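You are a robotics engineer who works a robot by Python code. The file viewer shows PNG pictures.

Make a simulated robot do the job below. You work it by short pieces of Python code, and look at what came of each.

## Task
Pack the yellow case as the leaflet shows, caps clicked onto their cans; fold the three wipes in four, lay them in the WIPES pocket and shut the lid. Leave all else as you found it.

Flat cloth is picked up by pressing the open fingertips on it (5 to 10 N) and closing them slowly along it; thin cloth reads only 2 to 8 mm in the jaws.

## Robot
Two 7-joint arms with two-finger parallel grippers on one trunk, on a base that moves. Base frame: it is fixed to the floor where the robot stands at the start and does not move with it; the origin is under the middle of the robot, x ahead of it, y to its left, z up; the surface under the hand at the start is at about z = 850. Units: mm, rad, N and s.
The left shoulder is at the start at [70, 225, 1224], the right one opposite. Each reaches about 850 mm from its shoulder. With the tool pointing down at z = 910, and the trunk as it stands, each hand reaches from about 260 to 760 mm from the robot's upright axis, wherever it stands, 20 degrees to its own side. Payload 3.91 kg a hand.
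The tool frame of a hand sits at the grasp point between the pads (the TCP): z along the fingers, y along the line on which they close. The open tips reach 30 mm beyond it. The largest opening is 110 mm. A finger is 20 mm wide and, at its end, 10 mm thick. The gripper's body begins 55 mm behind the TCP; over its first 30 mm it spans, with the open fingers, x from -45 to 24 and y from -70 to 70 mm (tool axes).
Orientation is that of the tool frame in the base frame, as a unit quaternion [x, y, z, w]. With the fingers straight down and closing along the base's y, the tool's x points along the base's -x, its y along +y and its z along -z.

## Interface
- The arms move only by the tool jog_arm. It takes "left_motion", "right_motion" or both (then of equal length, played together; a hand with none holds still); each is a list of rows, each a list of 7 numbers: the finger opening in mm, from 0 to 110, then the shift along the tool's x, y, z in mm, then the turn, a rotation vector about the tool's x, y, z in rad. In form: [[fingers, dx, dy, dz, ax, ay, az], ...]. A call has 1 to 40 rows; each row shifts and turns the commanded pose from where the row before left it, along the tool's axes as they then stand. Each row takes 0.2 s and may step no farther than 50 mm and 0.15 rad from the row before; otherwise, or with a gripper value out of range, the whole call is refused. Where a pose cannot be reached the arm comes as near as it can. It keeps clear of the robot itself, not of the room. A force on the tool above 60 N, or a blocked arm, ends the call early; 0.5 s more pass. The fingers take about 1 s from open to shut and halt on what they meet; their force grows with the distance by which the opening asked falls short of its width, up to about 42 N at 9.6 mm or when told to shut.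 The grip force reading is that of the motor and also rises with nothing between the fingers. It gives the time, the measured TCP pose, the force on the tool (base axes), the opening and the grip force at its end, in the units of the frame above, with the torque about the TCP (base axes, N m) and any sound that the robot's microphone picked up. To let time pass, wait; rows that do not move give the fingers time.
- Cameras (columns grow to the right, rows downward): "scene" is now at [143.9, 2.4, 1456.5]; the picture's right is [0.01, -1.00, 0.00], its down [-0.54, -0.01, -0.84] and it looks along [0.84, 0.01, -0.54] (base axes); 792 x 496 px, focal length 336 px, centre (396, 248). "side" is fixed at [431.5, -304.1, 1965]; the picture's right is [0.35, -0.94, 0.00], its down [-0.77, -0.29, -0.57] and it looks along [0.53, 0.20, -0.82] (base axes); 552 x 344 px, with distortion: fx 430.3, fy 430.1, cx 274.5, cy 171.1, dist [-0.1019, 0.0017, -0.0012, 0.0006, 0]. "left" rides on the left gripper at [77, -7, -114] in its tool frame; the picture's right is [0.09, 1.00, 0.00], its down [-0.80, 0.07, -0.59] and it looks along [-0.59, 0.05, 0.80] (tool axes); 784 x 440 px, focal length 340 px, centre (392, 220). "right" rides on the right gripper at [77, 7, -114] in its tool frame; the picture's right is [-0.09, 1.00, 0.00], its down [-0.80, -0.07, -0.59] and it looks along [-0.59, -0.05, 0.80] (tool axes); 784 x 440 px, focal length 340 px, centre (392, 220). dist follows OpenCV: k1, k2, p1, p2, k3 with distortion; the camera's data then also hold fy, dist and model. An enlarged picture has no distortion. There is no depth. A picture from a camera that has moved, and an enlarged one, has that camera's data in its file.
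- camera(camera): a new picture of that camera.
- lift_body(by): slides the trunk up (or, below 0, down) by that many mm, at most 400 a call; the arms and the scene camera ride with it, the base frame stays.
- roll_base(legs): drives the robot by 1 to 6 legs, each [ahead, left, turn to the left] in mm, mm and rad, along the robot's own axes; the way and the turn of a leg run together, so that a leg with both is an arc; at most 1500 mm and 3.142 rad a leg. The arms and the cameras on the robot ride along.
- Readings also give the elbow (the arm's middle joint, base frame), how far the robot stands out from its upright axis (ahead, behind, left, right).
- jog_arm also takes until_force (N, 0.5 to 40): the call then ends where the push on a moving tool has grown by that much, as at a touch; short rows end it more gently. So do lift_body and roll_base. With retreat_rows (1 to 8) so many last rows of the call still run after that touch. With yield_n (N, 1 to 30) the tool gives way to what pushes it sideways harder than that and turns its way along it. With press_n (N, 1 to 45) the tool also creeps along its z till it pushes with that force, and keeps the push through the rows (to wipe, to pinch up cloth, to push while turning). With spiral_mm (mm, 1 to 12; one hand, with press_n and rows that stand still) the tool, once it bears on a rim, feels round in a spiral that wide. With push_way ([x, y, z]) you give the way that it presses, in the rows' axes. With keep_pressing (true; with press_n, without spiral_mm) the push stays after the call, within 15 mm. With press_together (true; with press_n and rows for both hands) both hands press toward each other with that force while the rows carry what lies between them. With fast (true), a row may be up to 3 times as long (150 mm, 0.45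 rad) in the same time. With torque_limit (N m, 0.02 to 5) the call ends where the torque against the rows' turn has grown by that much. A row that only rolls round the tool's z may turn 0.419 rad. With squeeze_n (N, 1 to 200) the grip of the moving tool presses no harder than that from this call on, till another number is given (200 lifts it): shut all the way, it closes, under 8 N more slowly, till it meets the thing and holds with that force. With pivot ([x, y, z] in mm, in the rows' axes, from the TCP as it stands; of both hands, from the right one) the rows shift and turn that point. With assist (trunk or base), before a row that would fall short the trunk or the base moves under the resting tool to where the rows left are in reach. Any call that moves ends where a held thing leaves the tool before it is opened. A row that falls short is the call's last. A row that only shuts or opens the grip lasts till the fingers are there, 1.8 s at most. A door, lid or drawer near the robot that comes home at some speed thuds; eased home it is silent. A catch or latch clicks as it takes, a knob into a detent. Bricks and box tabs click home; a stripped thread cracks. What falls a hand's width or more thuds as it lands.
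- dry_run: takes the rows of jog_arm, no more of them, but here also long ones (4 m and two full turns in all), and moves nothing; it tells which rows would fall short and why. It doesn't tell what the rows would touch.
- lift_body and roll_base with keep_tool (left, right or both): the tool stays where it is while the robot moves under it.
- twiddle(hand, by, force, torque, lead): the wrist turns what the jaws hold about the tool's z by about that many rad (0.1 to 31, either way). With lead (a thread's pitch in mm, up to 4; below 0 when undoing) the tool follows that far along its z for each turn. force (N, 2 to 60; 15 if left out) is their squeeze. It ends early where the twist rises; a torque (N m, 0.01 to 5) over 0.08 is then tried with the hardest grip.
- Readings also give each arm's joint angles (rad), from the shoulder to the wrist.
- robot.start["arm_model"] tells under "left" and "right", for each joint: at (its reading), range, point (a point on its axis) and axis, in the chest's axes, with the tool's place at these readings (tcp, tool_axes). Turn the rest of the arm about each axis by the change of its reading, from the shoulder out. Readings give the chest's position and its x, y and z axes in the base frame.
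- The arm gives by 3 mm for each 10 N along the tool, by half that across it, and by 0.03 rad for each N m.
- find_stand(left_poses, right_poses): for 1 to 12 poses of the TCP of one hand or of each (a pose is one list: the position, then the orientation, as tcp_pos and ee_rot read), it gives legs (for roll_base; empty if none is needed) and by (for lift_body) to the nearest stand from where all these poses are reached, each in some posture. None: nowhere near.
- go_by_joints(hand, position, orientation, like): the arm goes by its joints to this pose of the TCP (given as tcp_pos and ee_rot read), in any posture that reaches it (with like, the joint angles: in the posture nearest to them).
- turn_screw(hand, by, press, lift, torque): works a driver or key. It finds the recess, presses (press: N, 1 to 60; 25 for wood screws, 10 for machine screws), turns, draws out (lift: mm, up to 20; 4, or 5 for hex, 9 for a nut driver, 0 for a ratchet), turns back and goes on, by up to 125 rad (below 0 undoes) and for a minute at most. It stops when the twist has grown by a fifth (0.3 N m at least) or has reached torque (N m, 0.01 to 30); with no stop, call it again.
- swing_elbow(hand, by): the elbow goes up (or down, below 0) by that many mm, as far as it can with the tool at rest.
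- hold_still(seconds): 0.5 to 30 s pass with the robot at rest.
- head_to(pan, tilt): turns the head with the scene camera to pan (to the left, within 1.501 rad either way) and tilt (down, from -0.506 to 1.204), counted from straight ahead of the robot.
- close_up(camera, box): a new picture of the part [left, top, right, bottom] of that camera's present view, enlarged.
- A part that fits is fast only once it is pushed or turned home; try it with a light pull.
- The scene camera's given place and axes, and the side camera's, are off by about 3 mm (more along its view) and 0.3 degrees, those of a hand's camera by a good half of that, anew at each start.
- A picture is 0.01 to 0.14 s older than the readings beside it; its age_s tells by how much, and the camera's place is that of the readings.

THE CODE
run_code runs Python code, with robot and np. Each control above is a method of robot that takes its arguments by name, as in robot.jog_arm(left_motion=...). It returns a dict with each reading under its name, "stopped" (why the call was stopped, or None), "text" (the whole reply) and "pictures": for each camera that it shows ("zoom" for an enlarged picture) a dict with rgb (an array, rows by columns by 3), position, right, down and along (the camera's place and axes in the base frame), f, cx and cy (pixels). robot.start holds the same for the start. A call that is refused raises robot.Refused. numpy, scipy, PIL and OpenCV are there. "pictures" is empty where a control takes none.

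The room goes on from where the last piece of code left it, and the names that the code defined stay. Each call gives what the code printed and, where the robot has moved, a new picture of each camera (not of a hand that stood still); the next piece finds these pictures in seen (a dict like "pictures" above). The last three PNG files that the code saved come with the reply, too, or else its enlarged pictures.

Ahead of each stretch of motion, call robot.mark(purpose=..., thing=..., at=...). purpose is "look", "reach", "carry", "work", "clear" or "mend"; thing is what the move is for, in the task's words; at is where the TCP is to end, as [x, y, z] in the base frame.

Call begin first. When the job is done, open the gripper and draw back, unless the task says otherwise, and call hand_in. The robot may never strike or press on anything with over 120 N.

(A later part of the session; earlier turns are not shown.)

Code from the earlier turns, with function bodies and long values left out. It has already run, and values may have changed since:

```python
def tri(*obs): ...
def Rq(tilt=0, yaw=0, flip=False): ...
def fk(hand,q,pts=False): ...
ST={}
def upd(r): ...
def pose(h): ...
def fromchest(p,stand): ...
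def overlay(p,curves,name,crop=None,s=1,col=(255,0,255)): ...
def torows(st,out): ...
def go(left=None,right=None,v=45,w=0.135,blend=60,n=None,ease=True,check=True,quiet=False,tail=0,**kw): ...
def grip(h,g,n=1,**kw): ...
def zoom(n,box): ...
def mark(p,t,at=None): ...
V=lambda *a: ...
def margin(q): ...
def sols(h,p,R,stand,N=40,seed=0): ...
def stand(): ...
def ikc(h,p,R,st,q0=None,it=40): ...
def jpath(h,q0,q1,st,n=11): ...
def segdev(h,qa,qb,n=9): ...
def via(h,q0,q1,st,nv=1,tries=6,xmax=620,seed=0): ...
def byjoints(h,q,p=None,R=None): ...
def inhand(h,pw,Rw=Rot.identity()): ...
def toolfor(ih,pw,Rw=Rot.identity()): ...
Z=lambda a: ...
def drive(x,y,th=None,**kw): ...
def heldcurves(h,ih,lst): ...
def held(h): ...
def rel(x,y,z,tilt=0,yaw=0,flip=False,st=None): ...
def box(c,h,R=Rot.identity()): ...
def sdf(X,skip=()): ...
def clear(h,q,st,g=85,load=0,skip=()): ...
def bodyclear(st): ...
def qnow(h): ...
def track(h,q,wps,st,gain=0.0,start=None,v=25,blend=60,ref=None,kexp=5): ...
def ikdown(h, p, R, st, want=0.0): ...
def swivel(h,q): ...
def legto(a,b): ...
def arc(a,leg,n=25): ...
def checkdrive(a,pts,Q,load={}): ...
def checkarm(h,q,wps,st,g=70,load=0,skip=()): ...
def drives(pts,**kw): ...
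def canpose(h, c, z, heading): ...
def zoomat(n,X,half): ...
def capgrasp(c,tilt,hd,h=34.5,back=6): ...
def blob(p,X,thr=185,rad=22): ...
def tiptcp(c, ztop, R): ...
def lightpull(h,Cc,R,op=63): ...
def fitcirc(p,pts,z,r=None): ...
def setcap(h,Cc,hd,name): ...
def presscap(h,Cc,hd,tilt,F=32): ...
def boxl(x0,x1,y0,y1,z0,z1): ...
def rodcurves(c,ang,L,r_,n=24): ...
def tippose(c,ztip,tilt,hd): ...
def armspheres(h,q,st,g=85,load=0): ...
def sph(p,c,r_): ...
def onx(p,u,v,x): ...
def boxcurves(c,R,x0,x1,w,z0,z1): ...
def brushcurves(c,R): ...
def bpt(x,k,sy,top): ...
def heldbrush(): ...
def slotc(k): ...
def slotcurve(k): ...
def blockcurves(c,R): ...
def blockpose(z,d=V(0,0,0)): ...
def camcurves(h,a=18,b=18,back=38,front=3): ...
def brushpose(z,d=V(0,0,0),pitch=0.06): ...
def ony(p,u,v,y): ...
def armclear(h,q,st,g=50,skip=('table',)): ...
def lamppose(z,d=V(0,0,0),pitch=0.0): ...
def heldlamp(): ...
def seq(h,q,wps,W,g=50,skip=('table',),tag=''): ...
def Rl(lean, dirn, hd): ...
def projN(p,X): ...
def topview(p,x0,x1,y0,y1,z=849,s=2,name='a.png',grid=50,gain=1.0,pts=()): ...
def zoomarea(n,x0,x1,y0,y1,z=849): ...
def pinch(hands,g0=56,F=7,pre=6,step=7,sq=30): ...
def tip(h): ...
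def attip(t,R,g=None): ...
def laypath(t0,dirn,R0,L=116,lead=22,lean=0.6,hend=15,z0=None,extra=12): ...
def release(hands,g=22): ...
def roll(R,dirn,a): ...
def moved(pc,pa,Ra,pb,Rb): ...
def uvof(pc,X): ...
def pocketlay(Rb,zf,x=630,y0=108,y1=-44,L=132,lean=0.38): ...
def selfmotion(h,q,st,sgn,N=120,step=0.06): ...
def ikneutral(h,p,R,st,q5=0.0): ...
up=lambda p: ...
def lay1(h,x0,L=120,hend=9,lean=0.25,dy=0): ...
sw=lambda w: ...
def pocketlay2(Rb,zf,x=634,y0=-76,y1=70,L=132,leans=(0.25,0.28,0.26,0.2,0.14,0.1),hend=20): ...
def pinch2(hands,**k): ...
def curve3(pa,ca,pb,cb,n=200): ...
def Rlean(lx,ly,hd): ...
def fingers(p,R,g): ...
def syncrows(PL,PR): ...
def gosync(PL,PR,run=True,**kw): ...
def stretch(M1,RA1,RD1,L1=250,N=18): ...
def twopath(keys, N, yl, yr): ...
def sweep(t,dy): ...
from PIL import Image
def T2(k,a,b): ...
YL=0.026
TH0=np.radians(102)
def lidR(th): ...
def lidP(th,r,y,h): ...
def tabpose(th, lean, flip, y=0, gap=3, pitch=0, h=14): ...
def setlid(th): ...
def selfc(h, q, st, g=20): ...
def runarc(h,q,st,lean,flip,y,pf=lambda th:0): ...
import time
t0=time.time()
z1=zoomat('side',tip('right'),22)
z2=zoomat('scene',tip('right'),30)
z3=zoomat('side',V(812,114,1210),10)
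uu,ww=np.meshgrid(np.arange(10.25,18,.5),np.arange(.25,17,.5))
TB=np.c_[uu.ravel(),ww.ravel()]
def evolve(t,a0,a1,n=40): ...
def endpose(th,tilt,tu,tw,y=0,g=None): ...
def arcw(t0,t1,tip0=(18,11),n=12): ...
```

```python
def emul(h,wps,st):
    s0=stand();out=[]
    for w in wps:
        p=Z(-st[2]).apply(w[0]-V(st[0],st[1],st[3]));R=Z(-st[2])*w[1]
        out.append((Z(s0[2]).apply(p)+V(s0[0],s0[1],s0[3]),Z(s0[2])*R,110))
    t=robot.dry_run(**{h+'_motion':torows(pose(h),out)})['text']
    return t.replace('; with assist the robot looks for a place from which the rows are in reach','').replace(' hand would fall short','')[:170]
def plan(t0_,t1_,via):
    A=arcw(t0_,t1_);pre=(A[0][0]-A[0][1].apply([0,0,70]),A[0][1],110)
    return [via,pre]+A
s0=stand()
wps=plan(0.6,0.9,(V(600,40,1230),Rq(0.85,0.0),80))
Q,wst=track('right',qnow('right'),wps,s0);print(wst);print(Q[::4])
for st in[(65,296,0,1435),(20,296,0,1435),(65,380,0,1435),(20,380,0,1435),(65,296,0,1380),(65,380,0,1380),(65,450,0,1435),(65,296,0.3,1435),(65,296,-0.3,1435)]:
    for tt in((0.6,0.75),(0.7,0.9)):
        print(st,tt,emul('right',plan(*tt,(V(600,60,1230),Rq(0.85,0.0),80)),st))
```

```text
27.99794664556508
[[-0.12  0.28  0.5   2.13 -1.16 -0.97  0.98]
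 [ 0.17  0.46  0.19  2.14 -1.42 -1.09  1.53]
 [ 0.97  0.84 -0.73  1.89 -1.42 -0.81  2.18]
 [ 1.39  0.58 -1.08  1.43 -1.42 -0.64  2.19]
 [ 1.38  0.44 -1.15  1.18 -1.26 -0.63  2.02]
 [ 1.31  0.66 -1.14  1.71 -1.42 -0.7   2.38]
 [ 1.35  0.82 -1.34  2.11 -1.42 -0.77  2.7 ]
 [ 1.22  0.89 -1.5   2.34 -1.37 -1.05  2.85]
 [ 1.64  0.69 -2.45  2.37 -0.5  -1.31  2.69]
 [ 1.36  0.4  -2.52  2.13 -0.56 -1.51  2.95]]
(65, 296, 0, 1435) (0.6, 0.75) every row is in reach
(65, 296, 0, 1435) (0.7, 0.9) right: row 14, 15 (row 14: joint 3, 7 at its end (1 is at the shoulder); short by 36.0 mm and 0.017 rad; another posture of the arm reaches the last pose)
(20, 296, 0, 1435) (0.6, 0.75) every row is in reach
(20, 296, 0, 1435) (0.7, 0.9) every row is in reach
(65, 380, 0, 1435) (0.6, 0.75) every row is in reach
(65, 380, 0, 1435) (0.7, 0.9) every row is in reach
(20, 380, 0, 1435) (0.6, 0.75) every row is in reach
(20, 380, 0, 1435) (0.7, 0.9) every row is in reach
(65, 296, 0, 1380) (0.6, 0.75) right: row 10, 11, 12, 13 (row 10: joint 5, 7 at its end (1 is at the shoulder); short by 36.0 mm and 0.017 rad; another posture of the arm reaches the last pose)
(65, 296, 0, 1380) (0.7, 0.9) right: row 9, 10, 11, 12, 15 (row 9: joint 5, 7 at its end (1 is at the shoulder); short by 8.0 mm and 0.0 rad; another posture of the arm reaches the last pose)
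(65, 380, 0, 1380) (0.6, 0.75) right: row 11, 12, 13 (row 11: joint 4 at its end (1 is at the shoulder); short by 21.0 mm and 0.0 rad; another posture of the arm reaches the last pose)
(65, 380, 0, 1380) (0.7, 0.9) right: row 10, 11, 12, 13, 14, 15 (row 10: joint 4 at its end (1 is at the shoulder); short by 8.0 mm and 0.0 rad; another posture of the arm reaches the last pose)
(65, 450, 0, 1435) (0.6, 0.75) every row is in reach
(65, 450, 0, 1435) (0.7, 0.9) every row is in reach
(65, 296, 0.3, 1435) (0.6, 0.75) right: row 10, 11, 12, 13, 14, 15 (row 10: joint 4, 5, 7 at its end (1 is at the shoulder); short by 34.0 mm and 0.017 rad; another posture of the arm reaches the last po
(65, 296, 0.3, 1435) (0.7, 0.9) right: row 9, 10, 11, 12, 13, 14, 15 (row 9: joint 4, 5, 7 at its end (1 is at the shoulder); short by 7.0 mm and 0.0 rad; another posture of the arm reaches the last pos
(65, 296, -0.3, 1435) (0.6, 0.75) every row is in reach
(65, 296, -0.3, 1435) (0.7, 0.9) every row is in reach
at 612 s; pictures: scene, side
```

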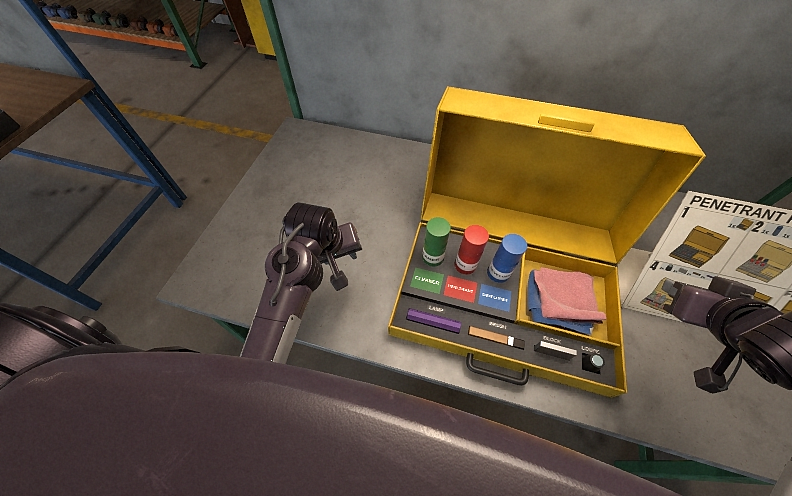

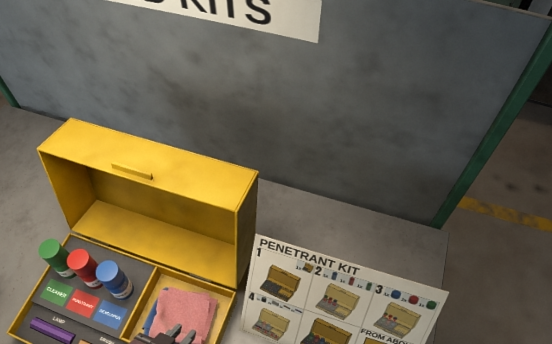

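```python
def evalplan(st,tt,verbose=False):
    q=qnow('right');T,RR=fk('right',q);p0=fromchest(T,st)
    A=arcw(*tt);pre=(A[0][0]-A[0][1].apply([0,0,60]),A[0][1],110)
    via=((p0+pre[0])/2+V(-10,0,25),Rq((0.8+tt[0])/2+0.05,0),80)
    Q1,w1=track('right',q,[via,pre,A[0]],st);Q2,w2=track('right',Q1[-1],A[1:],st,blend=10)
    if verbose:print(Q1[::3]);print(Q2[::3],Q2[-1])
    return round(max(w1,w2),1),round(min(margin(x) for x in Q1),2),round(min(margin(x) for x in Q2),2),min(selfc('right',x,st) for x in Q2),Q1[-1].round(2).tolist(),Q2[-1].round(2).tolist(),emul('right',[via,pre]+A,st)[:60]
for st in[(65,390,0,1435),(30,390,0,1435),(0,390,0,1435),(65,450,0,1435),(30,450,0,1435),(0,450,0,1435),(30,520,0,1435),(30,340,-0.3,1435),(60,390,-0.3,1435)]:
    for tt in((0.7,0.95),(0.9,1.05)):
        print(st,tt,*evalplan(st,tt))
```

```text
(65, 390, 0, 1435) (0.7, 0.95) 0.3 0.05 0.05 65 [1.05, 0.5, -0.59, 1.19, -1.12, -0.88, 1.48] [-0.43, 0.93, -0.91, 1.92, 0.79, -0.36, 0.67] every row is in reach
(65, 390, 0, 1435) (0.9, 1.05) 0.2 0.28 0.07 62 [0.68, 0.37, -0.25, 1.45, -0.64, -1.03, 0.89] [-0.74, 0.58, -0.43, 1.89, 0.52, -0.08, 0.42] every row is in reach
(30, 390, 0, 1435) (0.7, 0.95) 0.2 0.05 0.05 76 [1.05, 0.36, -0.44, 1.0, -0.95, -0.97, 1.17] [-0.44, 0.85, -0.74, 1.9, 0.64, -0.37, 0.65] every row is in reach
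(30, 390, 0, 1435) (0.9, 1.05) 0.1 0.32 0.15 65 [0.78, 0.34, -0.29, 1.27, -0.56, -0.98, 0.81] [-0.62, 0.61, -0.47, 1.85, 0.51, -0.15, 0.46] every row is in reach
(0, 390, 0, 1435) (0.7, 0.95) 0.1 0.07 0.1 80 [1.09, 0.25, -0.33, 0.84, -0.74, -1.01, 0.87] [-0.49, 0.69, -0.52, 1.87, 0.45, -0.36, 0.55] every row is in reach
(0, 390, 0, 1435) (0.9, 1.05) 0.1 0.34 0.23 72 [0.88, 0.3, -0.32, 1.1, -0.5, -0.92, 0.74] [-0.52, 0.62, -0.5, 1.81, 0.49, -0.2, 0.49] every row is in reach
(65, 450, 0, 1435) (0.7, 0.95) 0.2 0.05 0.06 121 [0.98, 0.54, -0.42, 1.16, -1.12, -0.88, 1.31] [-0.87, 0.42, -0.01, 1.94, 0.09, -0.13, 0.37] every row is in reach
(65, 450, 0, 1435) (0.9, 1.05) 0.1 0.24 0.11 40 [0.65, 0.4, -0.1, 1.41, -0.73, -0.98, 0.83] [-0.83, 0.03, 0.25, 1.87, -0.25, 0.01, 0.09] every row is in reach
(30, 450, 0, 1435) (0.7, 0.95) 0.2 0.05 0.05 125 [1.02, 0.41, -0.32, 0.97, -0.96, -0.95, 1.04] [-0.76, 0.4, -0.01, 1.9, 0.04, -0.19, 0.37] every row is in reach
(30, 450, 0, 1435) (0.9, 1.05) 0.0 0.28 0.19 79 [0.76, 0.38, -0.16, 1.24, -0.64, -0.93, 0.74] [-0.75, 0.17, 0.14, 1.84, -0.12, -0.04, 0.19] every row is in reach
(0, 450, 0, 1435) (0.7, 0.95) 0.2 0.06 0.05 101 [1.09, 0.32, -0.25, 0.79, -0.77, -0.97, 0.78] [-0.66, 0.25, 0.09, 1.85, -0.11, -0.24, 0.26] every row is in reach
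(0, 450, 0, 1435) (0.9, 1.05) 0.0 0.31 0.27 106 [0.87, 0.35, -0.21, 1.06, -0.57, -0.87, 0.67] [-0.67, 0.27, 0.05, 1.8, -0.04, -0.09, 0.26] every row is in reach
(30, 520, 0, 1435) (0.7, 0.95) 0.1 0.05 0.05 54 [1.03, 0.47, -0.2, 0.87, -0.95, -0.92, 0.86] [-0.64, 0.07, 0.47, 1.8, -0.5, -0.19, 0.16] every row is in reach
(30, 520, 0, 1435) (0.9, 1.05) 0.0 0.25 0.31 23 [0.78, 0.43, -0.04, 1.14, -0.72, -0.86, 0.66] [-0.59, -0.04, 0.56, 1.74, -0.58, -0.07, 0.04] every row is in reach
(30, 340, -0.3, 1435) (0.7, 0.95) 0.2 0.05 0.3 36 [1.34, -0.21, -0.62, 0.38, -0.59, -0.82, 0.86] [0.48, 0.72, -1.76, 1.76, 0.76, -0.65, 0.85] every row is in reach
(30, 340, -0.3, 1435) (0.9, 1.05) 0.1 0.28 0.36 18 [1.06, -0.09, -0.64, 0.82, -0.37, -0.84, 0.74] [0.22, 0.69, -1.5, 1.71, 0.79, -0.45, 0.67] every row is in reach
(60, 390, -0.3, 1435) (0.7, 0.95) 0.1 0.05 0.14 48 [1.21, -0.01, -0.63, 0.72, -0.8, -0.88, 1.03] [-0.03, 0.83, -1.15, 1.85, 0.55, -0.42, 0.64] every row is in reach
(60, 390, -0.3, 1435) (0.9, 1.05) 0.1 0.21 0.26 39 [0.95, 0.04, -0.56, 1.05, -0.48, -0.9, 0.75] [-0.2, 0.74, -0.97, 1.79, 0.55, -0.24, 0.52] every row is in reach
at 612 s; pictures: scene, side
```

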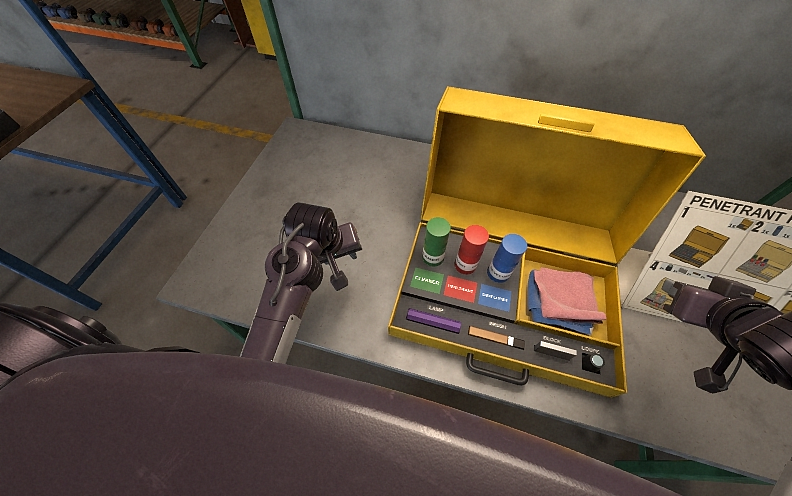

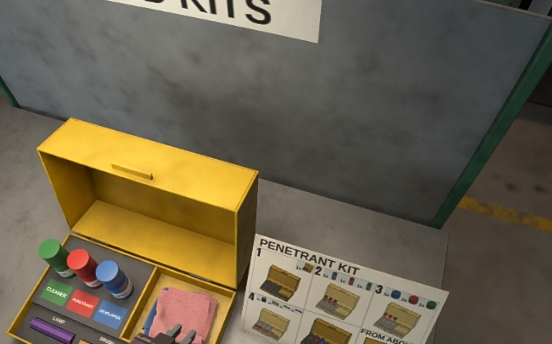

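```python
np.set_printoptions(precision=1,suppress=True)
zs=zoomat('scene',V(635,268,1028),36);zd=zoomat('side',V(635,268,1028),34)
def circ(c,r): return [V(c[0]+r*np.cos(a),c[1]+r*np.sin(a),c[2]) for a in np.linspace(0,2*np.pi,41)]
Image.fromarray(zs['rgb']).resize((1584,992),Image.LANCZOS).save('a.png');Image.fromarray(zd['rgb']).resize((1656,1041),Image.LANCZOS).save('b.png');print(zs['rgb'].shape,zd['rgb'].shape)
```

```text
(496, 792, 3) (347, 552, 3)
at 612 s; pictures: a.png, b.png
```

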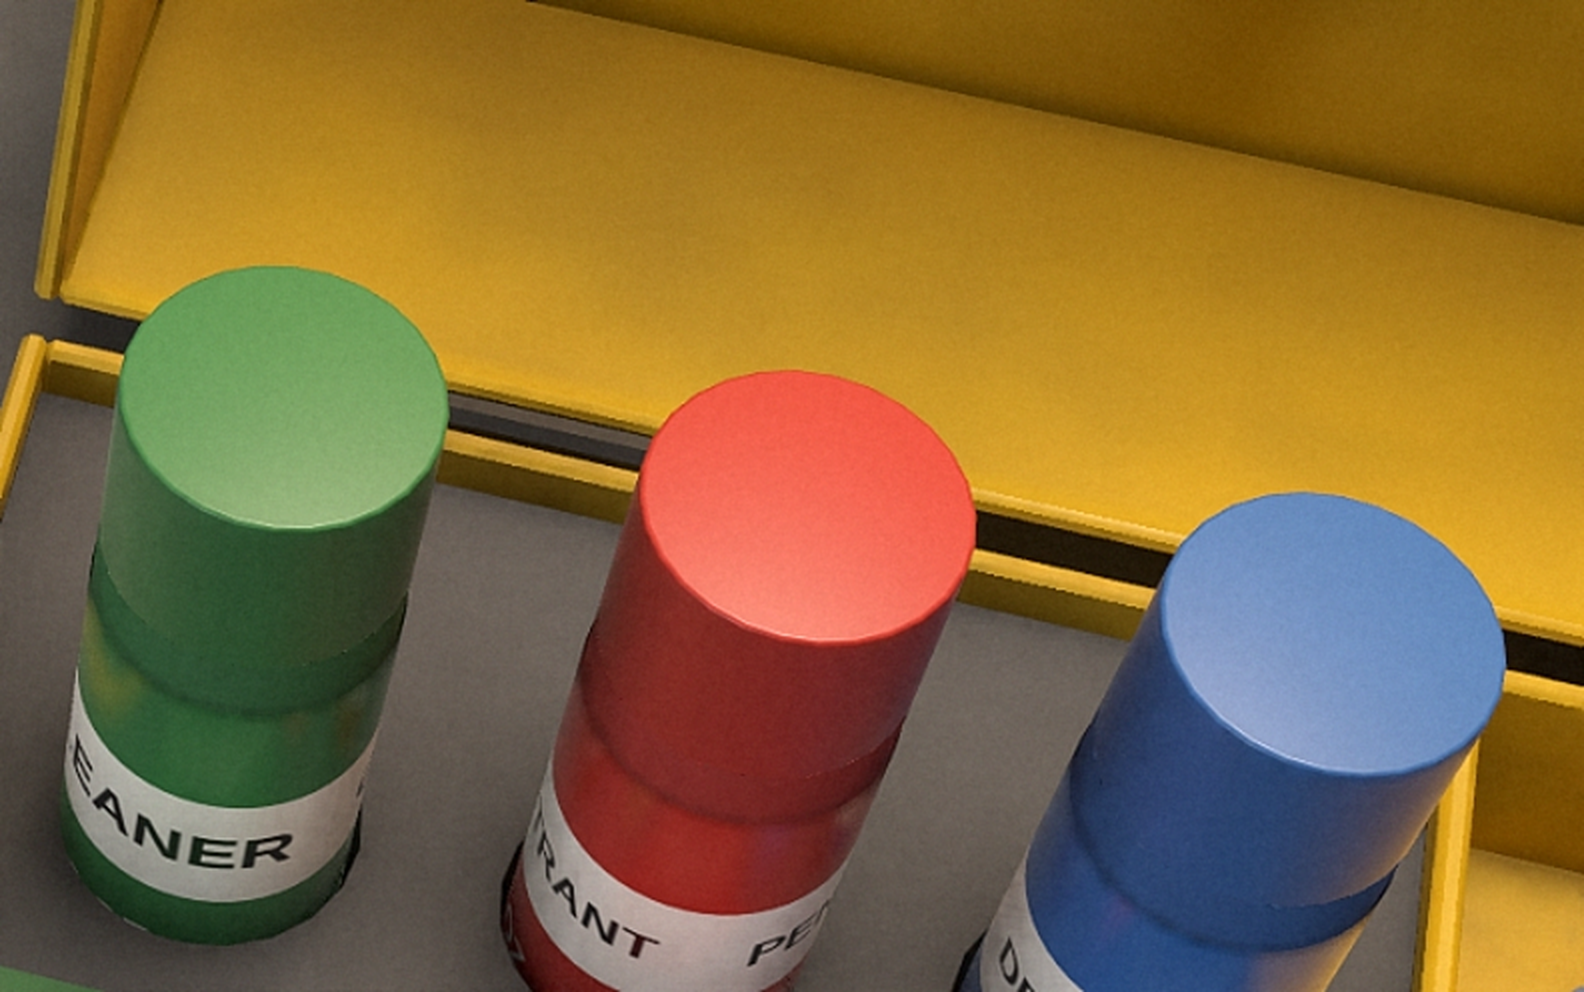

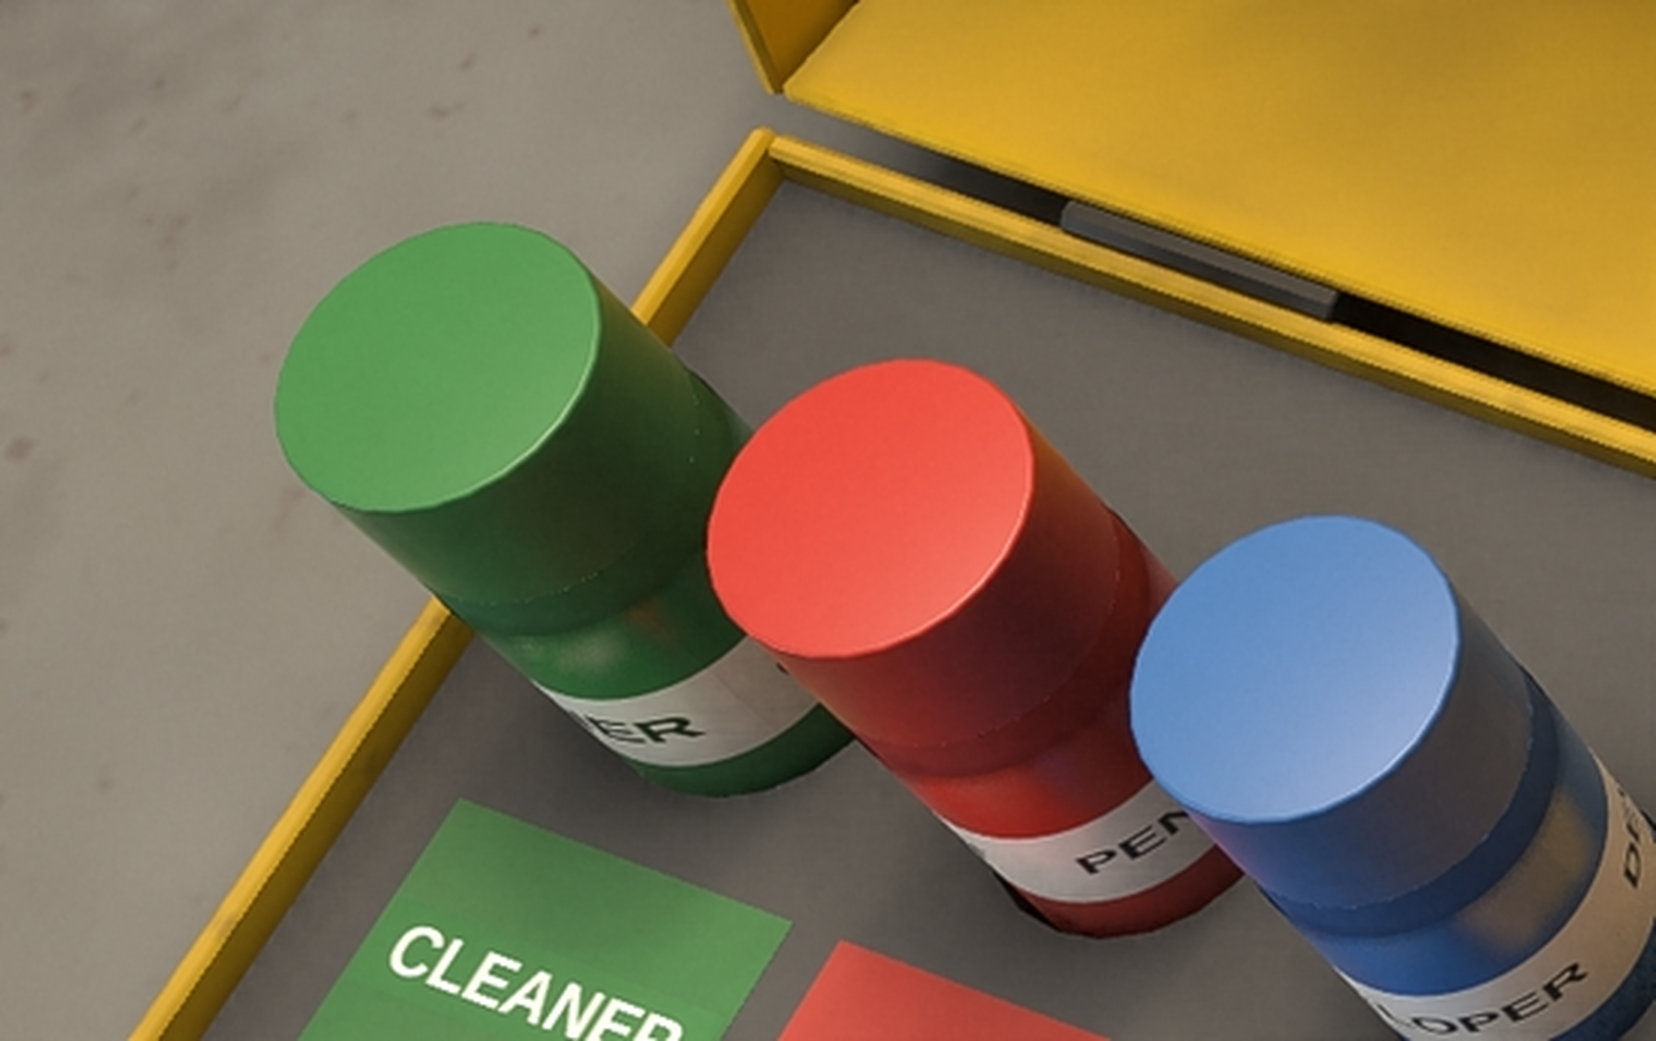

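```python
for n_,a,b in(('green',(283,397),(437,367)),('red',(808,505),(870,508)),('blue',(1334,633),(1294,669))):
    print(n_,tri((zs,a[0]/2,a[1]/2),(zd,b[0]/3,b[1]/3)))
print(evalplan((0,430,0,1435),(0.87,1.15)))
print(evalplan((5,440,0,1435),(0.87,1.1)))
checkdrive(stand(),[(0,435,0)],{h:qnow(h) for h in('left','right')})
```

```text
green (array([ 631.9,  351.5, 1027.6]), [0.9, 0.9])
red (array([ 636. ,  267.3, 1028.3]), [0.8, 0.8])
blue (array([ 636.5,  185.2, 1028.7]), [0.7, 0.7])
(np.float64(0.0), 0.29, 0.25, 103, [0.9, 0.33, -0.25, 1.05, -0.58, -0.91, 0.72], [-0.65, 0.39, -0.15, 1.75, 0.21, 0.04, 0.35], 'every row is in reach')
(np.float64(0.0), 0.28, 0.25, 113, [0.88, 0.34, -0.22, 1.07, -0.61, -0.91, 0.72], [-0.68, 0.32, -0.03, 1.79, 0.08, -0.01, 0.29], 'every row is in reach')
 to (0, 435) leg [-64.92, 139.43, -0.0] body (351, 'case') {'left': (125, 'table', 23), 'right': (136, 'cans', 23)}
at 612 s; pictures: scene, side
```

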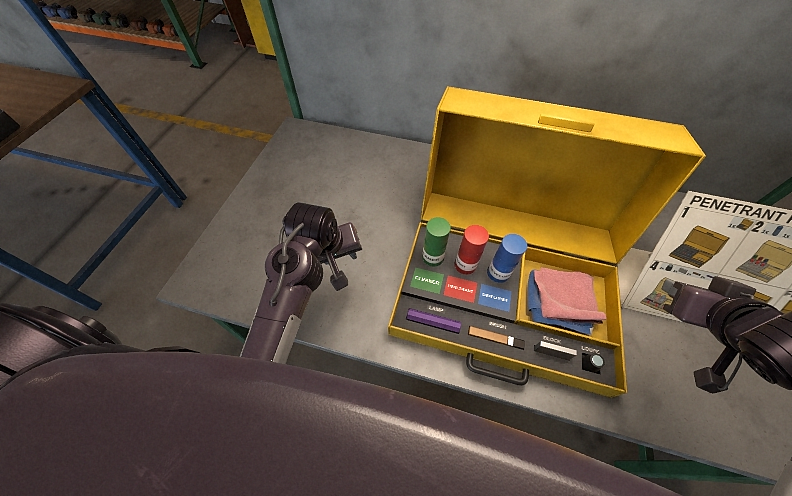

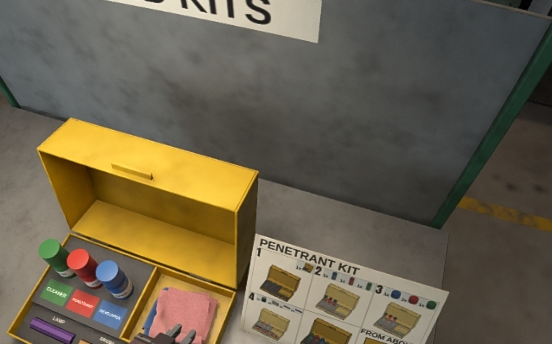

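```python
TT=(0.87,1.12)
A=arcw(*TT);pre=(A[0][0]-A[0][1].apply([0,0,42]),A[0][1],110)
mark('reach','lid',A[0][0])
drives([(2,435,0)])
upd(robot.head_to(pan=-0.35,tilt=0.8))
p0=pose('right')[0]
via=((p0+pre[0])/2+V(-10,0,28),Rq(0.88,0.01),110)
print(robot.dry_run(right_motion=torows(pose('right'),[(w[0],w[1],110) for w in [via,pre]+A]))['text'])
r=go(right=[via,pre],v=42,blend=90)
```

```text
t=613.7 stop=None
 left p=[ 443.2  678.3 1009.8] z=[0.299, -0.001, -0.954] y=[-0.548, 0.818, -0.172] F=[0.2, 0.1, 0.7] T=[0.06, 0.2, 0.01] g=39.8/0.1 el=[29.0, 646.0, 1138.0] q=[-0.21, -0.04, 0.08, 1.99, -0.03, -1.47, 0.54]
 right p=[ 483.1   71.  1130.5] z=[0.715, -0.003, -0.699] y=[0.004, 1.0, -0.0] F=[3.4, 1.3, -3.2] T=[-0.08, 0.15, -0.14] g=20.2/0.0 el=[42.0, 115.0, 1151.0] q=[-0.17, 0.28, 0.54, 2.1, -1.12, -0.91, 0.91]
 base=[1.1, 432.3, 0.005] chest=[4.9, 432.7, 1435.3] out=[510.0, 260.0, 300.0, 470.0]
 stops so far: 1
every row is in reach
t=617.5 stop=None
 right p=[ 761.7  161.6 1258.1] z=[0.764, 0.017, -0.646] y=[-0.025, 1.0, -0.003] F=[0.8, 1.3, -2.1] T=[-0.3, 0.04, -0.2] g=110.0/0.1 el=[294.0, 114.0, 1254.0] q=[0.81, 0.33, -0.12, 1.27, -0.72, -1.05, 0.78]
 base=[1.1, 432.3, 0.005] chest=[7.9, 431.9, 1435.2] out=[790.0, 260.0, 300.0, 380.0]
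 right joints allow a turn about the tool's z of: [3.316, -5.411]
 stops so far: 1
  err right [ 0.1 -0.1  0.8] [-0.003, 0.001, -0.001]
at 617 s; pictures: scene, right, left, side
```

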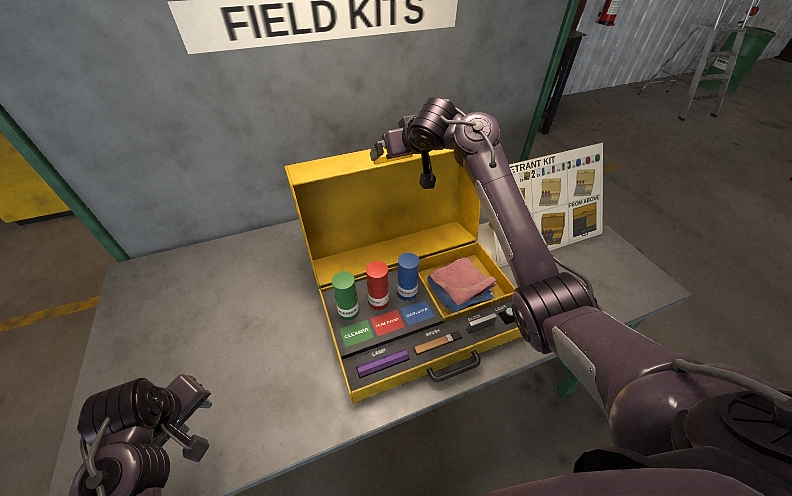

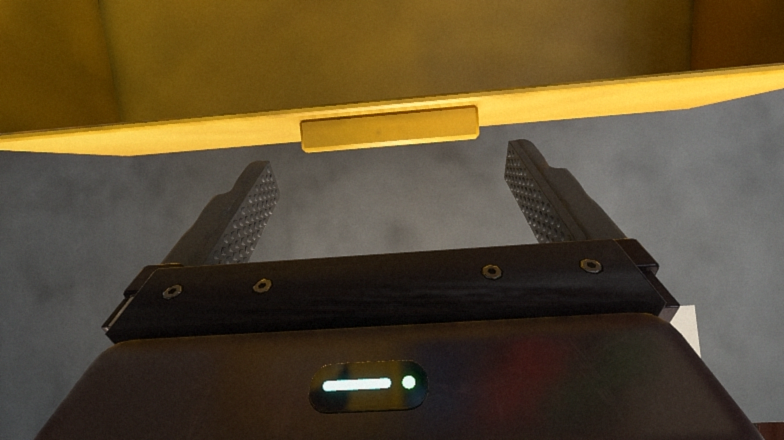

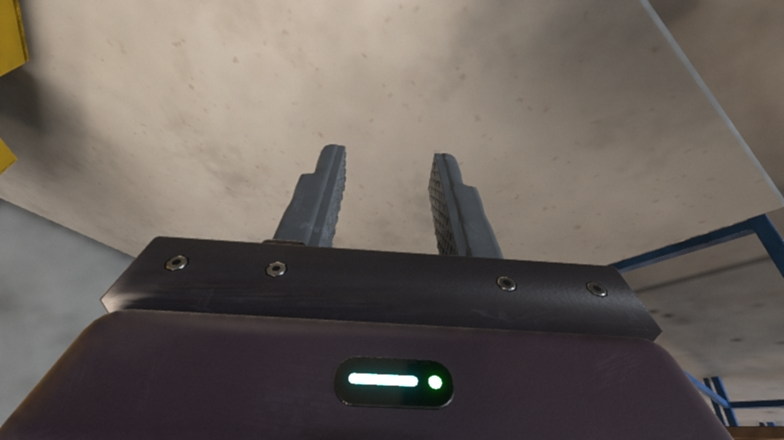

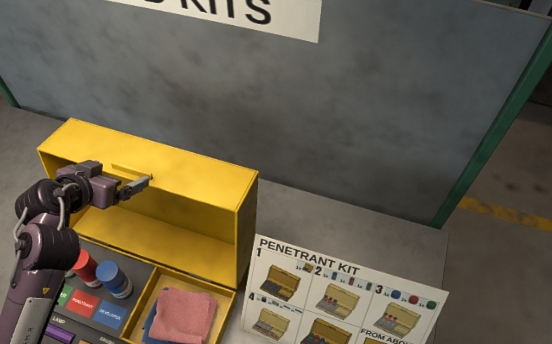

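```python
def tabcurves(th,d=V(0,0,0)):
    c=[]
    for h in(10,18):c.append([lidP(th,r_,y,h)+d for r_,y in((304,50),(321,50),(321,-50),(304,-50),(304,50))])
    c.append([lidP(th,304,y,0)+d for y in np.linspace(-249,249,9)])
    return c
def fingcurves(h):
    p,R=pose(h);g=ST[h+'_grip_width']/2
    return [[p+R.apply([x,s*g,z]) for x,z in((10,0),(10,30),(-10,30),(-10,0))] for s in(-1,1)]
zr=zoom('right',[230,50,550,230]);overlay(zr,tabcurves(TH0)+fingcurves('right'),'a.png',s=2)
zq=zoomat('side',V(805,150,1220),26);overlay(zq,tabcurves(TH0)+fingcurves('right'),'b.png',s=2.5)
print(zr['position'],zr['rgb'].shape)
```

```text
[ 624.4  166.2 1273.3] (440, 784, 3)
at 617 s; pictures: a.png, b.png
```

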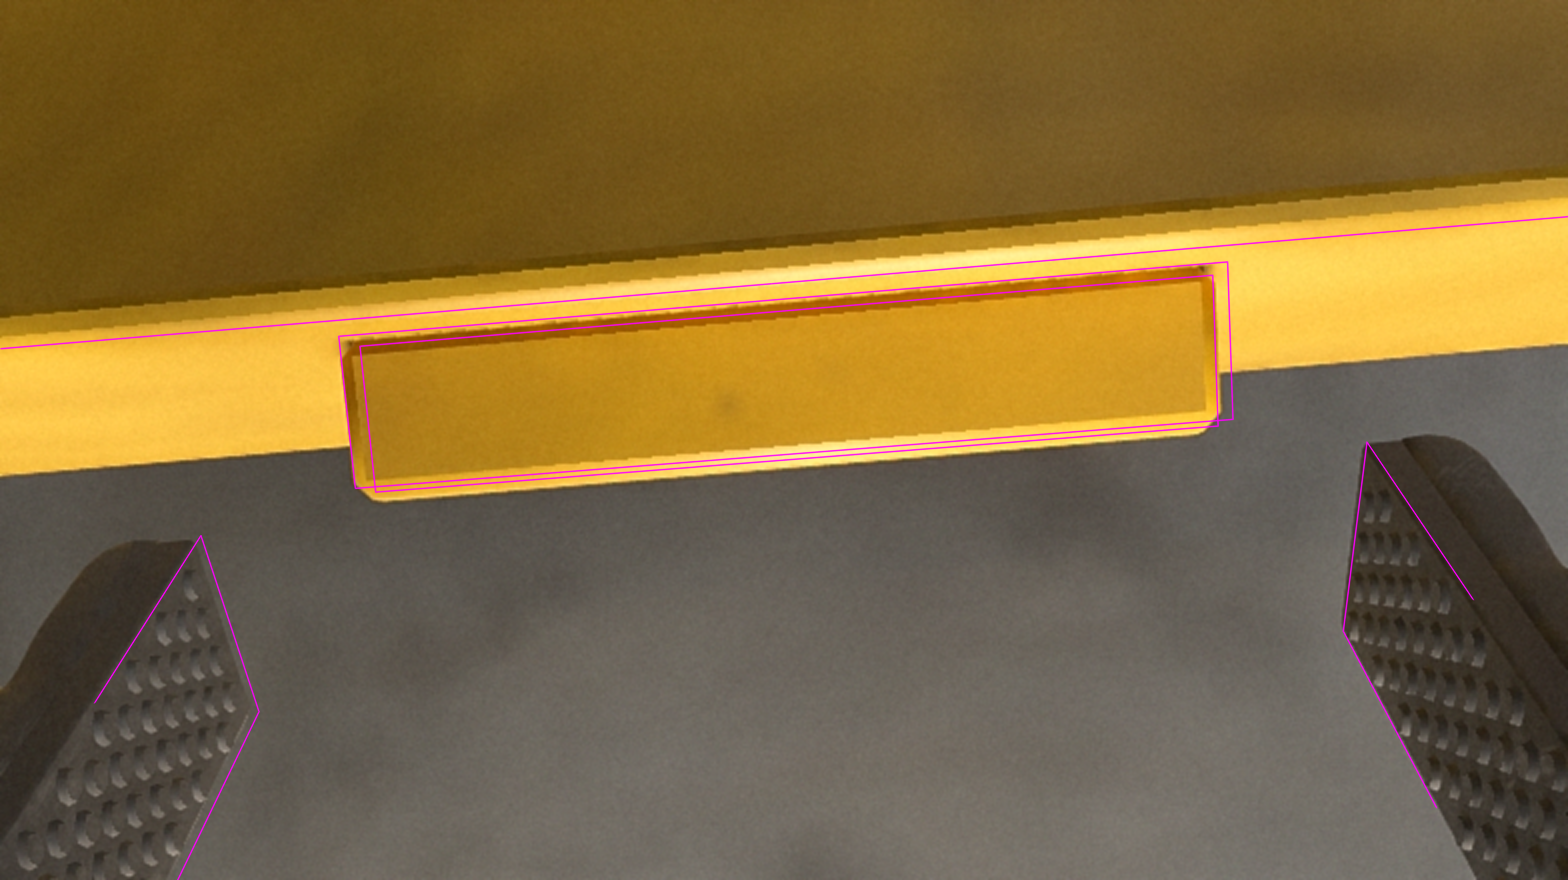

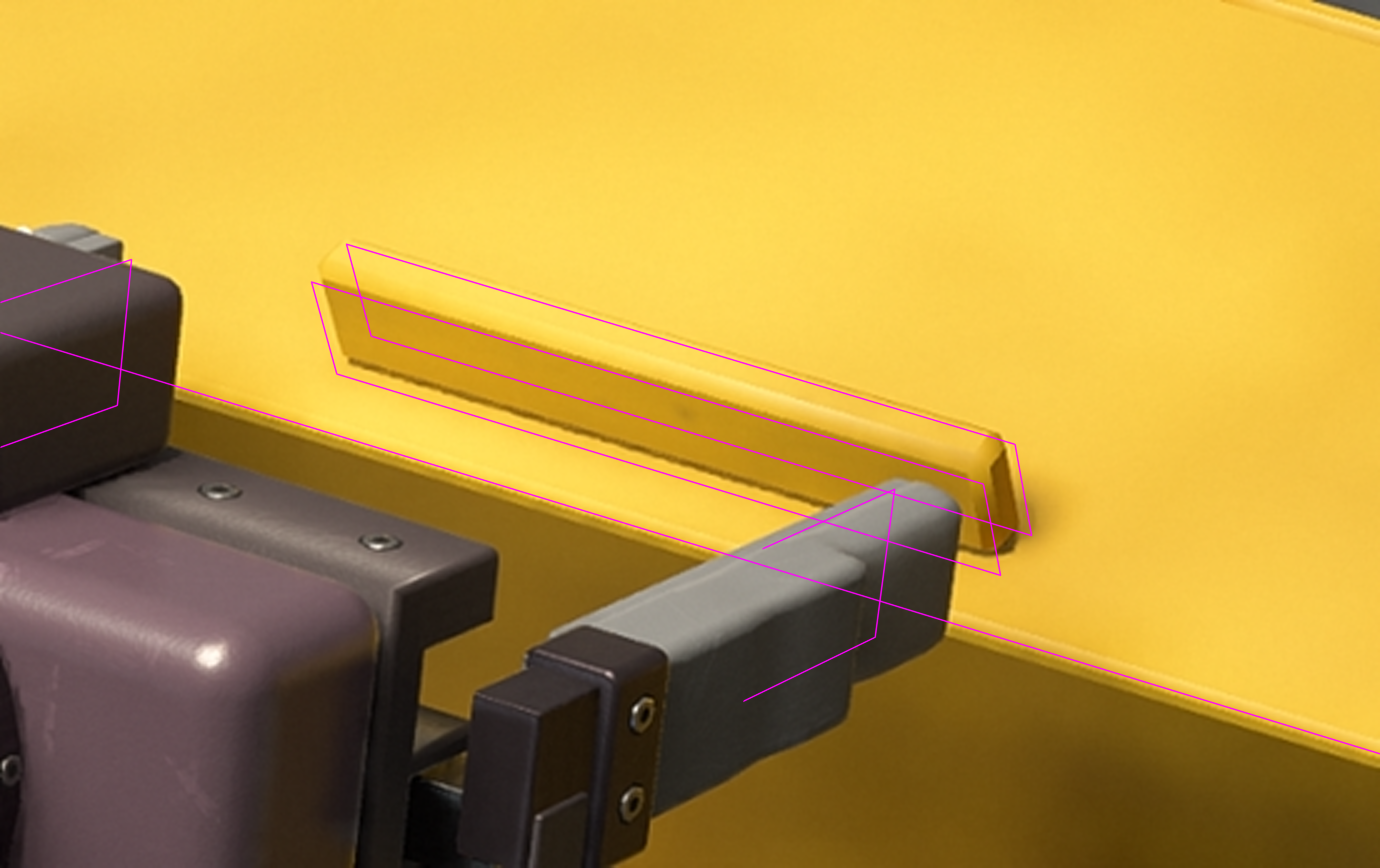

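```python
DU,DW=1.5,0.7
def arcpose(th,E=evolve((19,11),TT[0]-(np.pi/2-TH0),TT[1]-np.pi/2,60),dr=0,dy=-0.4,g=None):
    f=1-th/TH0;k=np.linspace(0,1,len(E))
    return endpose(th,TT[0]+(TT[1]-TT[0])*f,np.interp(f,k,E[:,1])+DU,np.interp(f,k,E[:,2])+DW+dr,dy,g)
w0=arcpose(TH0);print(w0[0])
mark('reach','lid',w0[0])
r=go(right=[(w0[0]-V(0,0,0.6),w0[1],110)],v=14,until_force=8)
if not r['stopped']:
    r=grip('right',0,squeeze_n=35)
zr=zoom('right',[200,90,580,300]);overlay(zr,tabcurves(TH0),'a.png',s=2)
zq=zoomat('side',V(805,150,1220),26);overlay(zq,[],'b.png',s=2.5)
```

```text
[ 796.2  162.2 1230.4]
t=619.8 stop=None
 right p=[ 796.7  162.9 1229.7] z=[0.765, 0.018, -0.644] y=[-0.024, 1.0, -0.0] F=[2.0, 0.8, -0.6] T=[-0.26, 0.25, 0.12] g=110.0/0.1 el=[308.0, 118.0, 1271.0] q=[0.89, 0.32, -0.23, 1.07, -0.57, -0.92, 0.7]
 base=[1.1, 432.3, 0.005] chest=[8.2, 431.9, 1435.2] out=[820.0, 260.0, 300.0, 380.0]
 right joints allow a turn about the tool's z of: [3.316, -5.411]
 stops so far: 1
  err right [ 0.5  0.7 -0.1] [-0.0, -0.001, -0.002]
t=621.0 stop=None
 right p=[ 796.3  162.4 1229.5] z=[0.766, 0.022, -0.642] y=[-0.023, 1.0, 0.007] F=[2.2, -0.7, 0.3] T=[-0.08, 0.27, 0.2] g=99.8/33.7 el=[307.0, 118.0, 1270.0] q=[0.89, 0.32, -0.22, 1.07, -0.57, -0.92, 0.7]
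 base=[1.1, 432.3, 0.005] chest=[8.1, 431.7, 1435.3] out=[820.0, 260.0, 300.0, 380.0]
 right joints allow a turn about the tool's z of: [3.316, -5.411]
 stops so far: 1
at 621 s; pictures: scene, right, side, a.png, b.png
```

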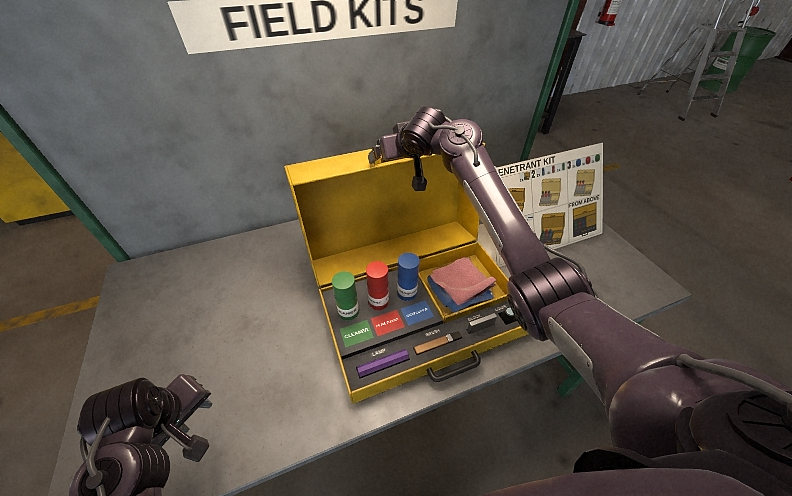

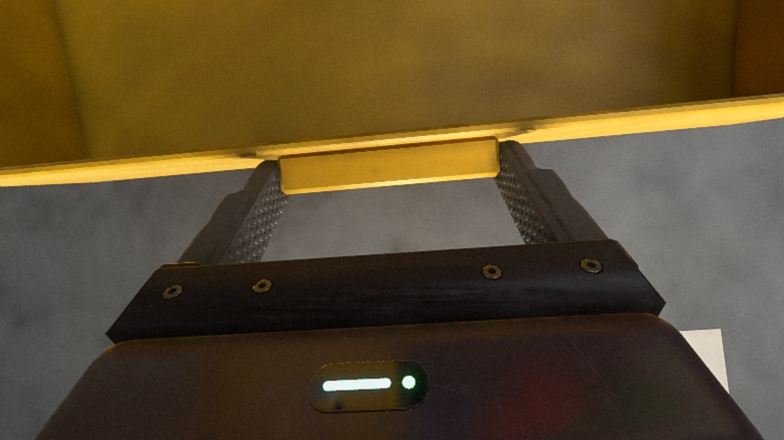

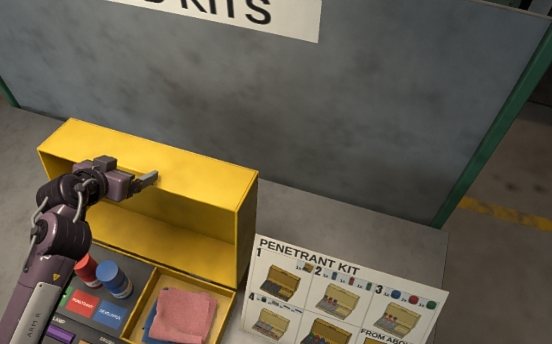

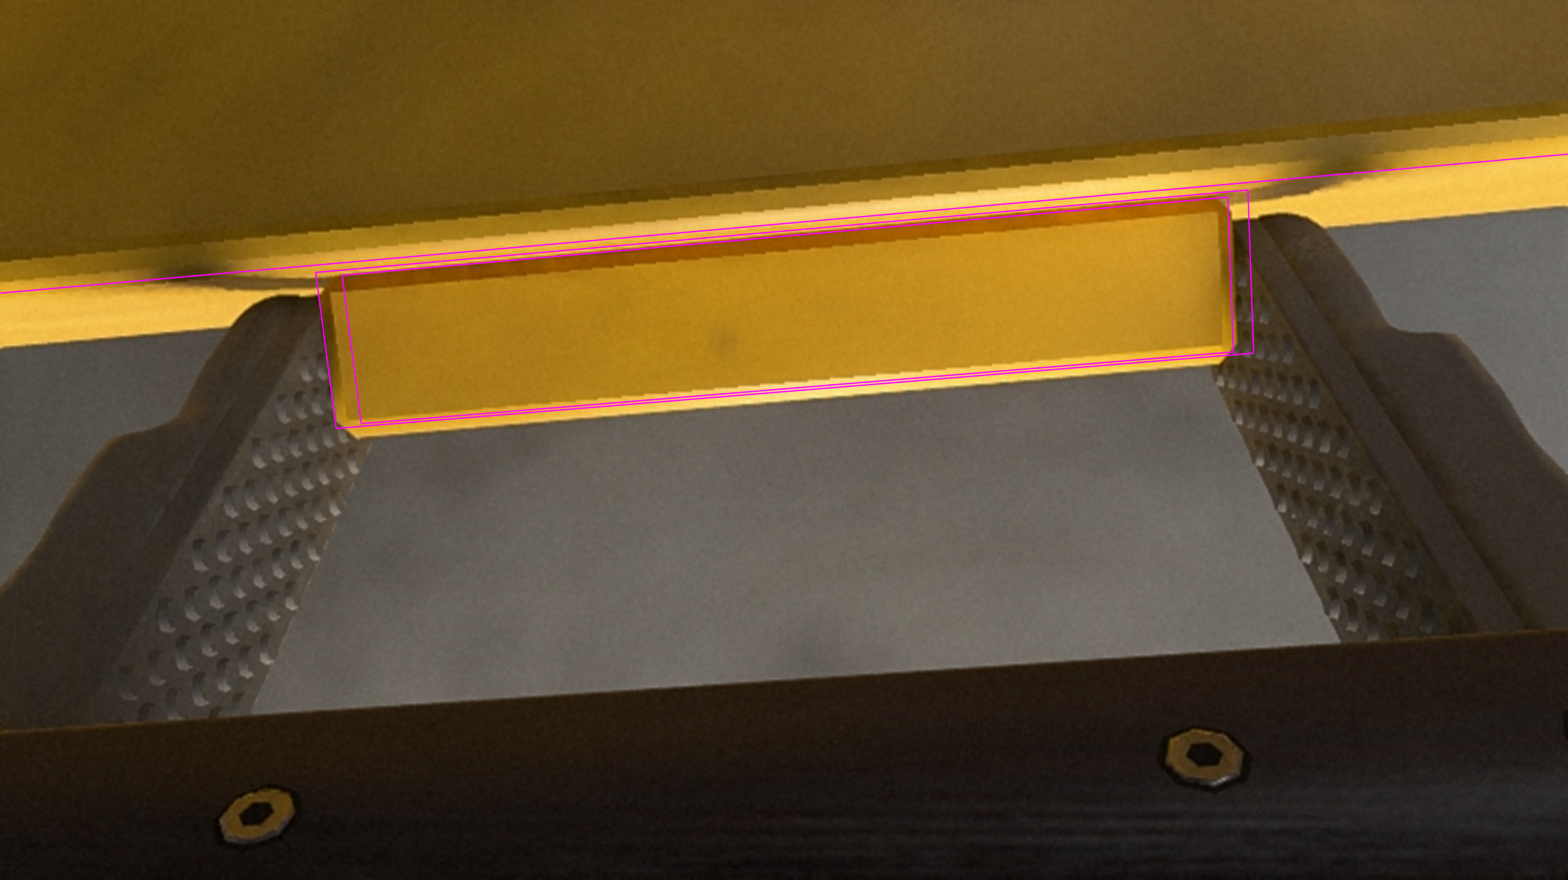

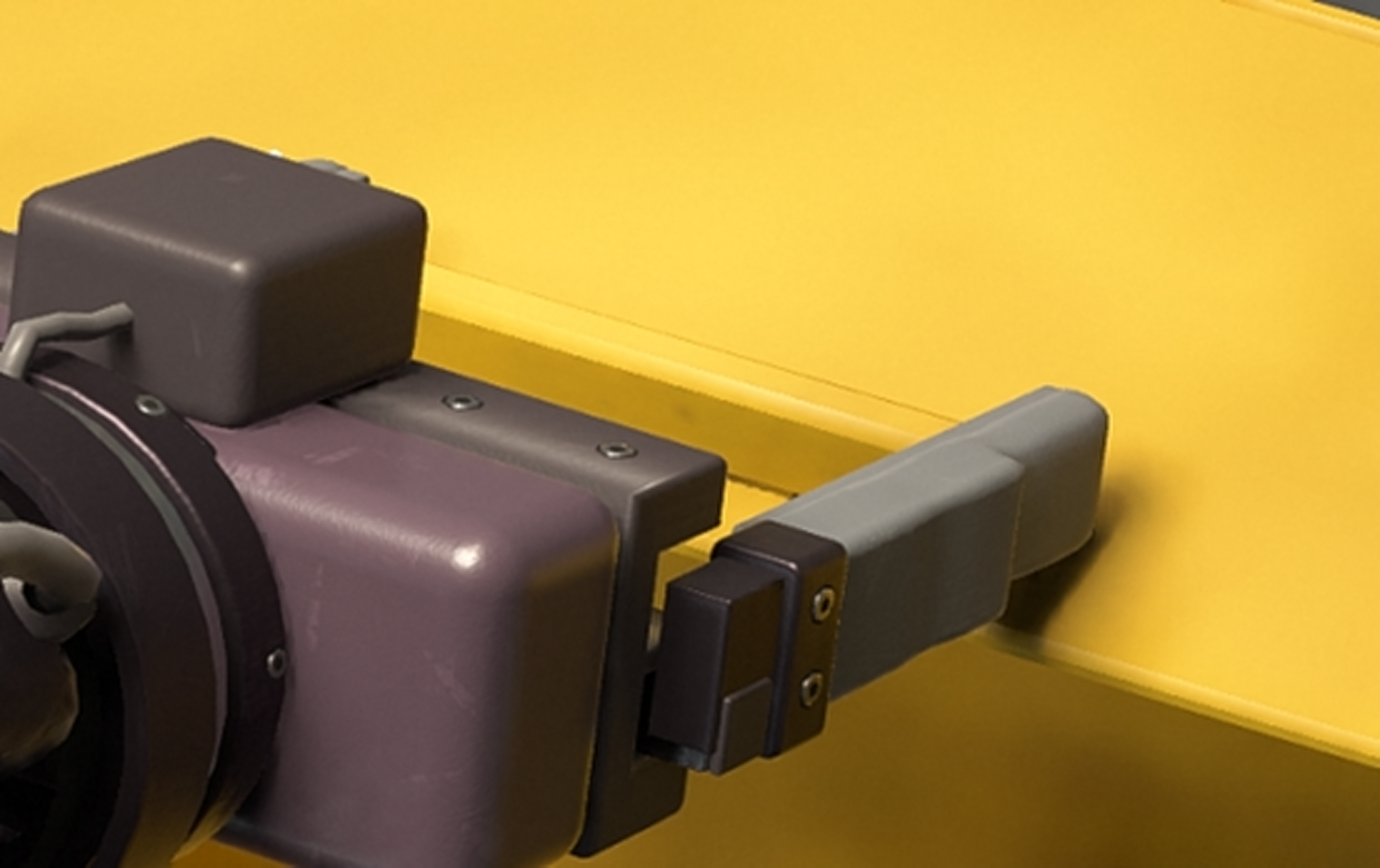

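```python
def arcgo(d0,d1,v=24,dr0=0,dr1=0,**kw):
    n=max(2,int(abs(d0-d1)/2.5))
    wps=[arcpose(np.radians(d),dr=dr,g=0) for d,dr in zip(np.linspace(d0,d1,n+1),np.linspace(dr0,dr1,n+1))][1:]
    return go(right=wps,v=v,blend=4,**kw)
def lidforce(d):
    F=np.array(ST['right_ft_force']);Fl=lidR(np.radians(d)).inv().apply(F);print('force on tool: outward',round(-Fl[0],1),'side',round(Fl[1],1),'opening',round(Fl[2],1))
mark('work','lid',arcpose(0)[0])
r=arcgo(102,60,v=22,dr0=-0.7,dr1=-0.7);lidforce(60)
zr=zoom('right',[200,90,580,300]);overlay(zr,tabcurves(np.radians(60)),'a.png',s=2)
zq=zoomat('side',tip('right'),26);overlay(zq,tabcurves(np.radians(60)),'b.png',s=2.5)
```

```text
t=623.9 stop=None
 right p=[ 569.5  156.3 1203.8] z=[0.831, 0.023, -0.556] y=[-0.029, 1.0, -0.002] F=[6.2, 1.8, -1.8] T=[0.13, 0.17, 0.02] g=99.8/34.0 el=[104.0, 78.0, 1166.0] q=[0.04, 0.44, 0.13, 2.09, -0.74, -0.99, 0.93]
 base=[1.1, 432.3, 0.005] chest=[6.9, 432.0, 1435.0] out=[600.0, 260.0, 300.0, 420.0]
 right joints allow a turn about the tool's z of: [1.396, -4.712]
 stops so far: 1
  err right [-0.3 -0.   0.6] [-0.001, -0.008, 0.003]
force on tool: outward -4.7 side 1.6 opening 4.5
at 624 s; pictures: scene, right, side, a.png, b.png
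```

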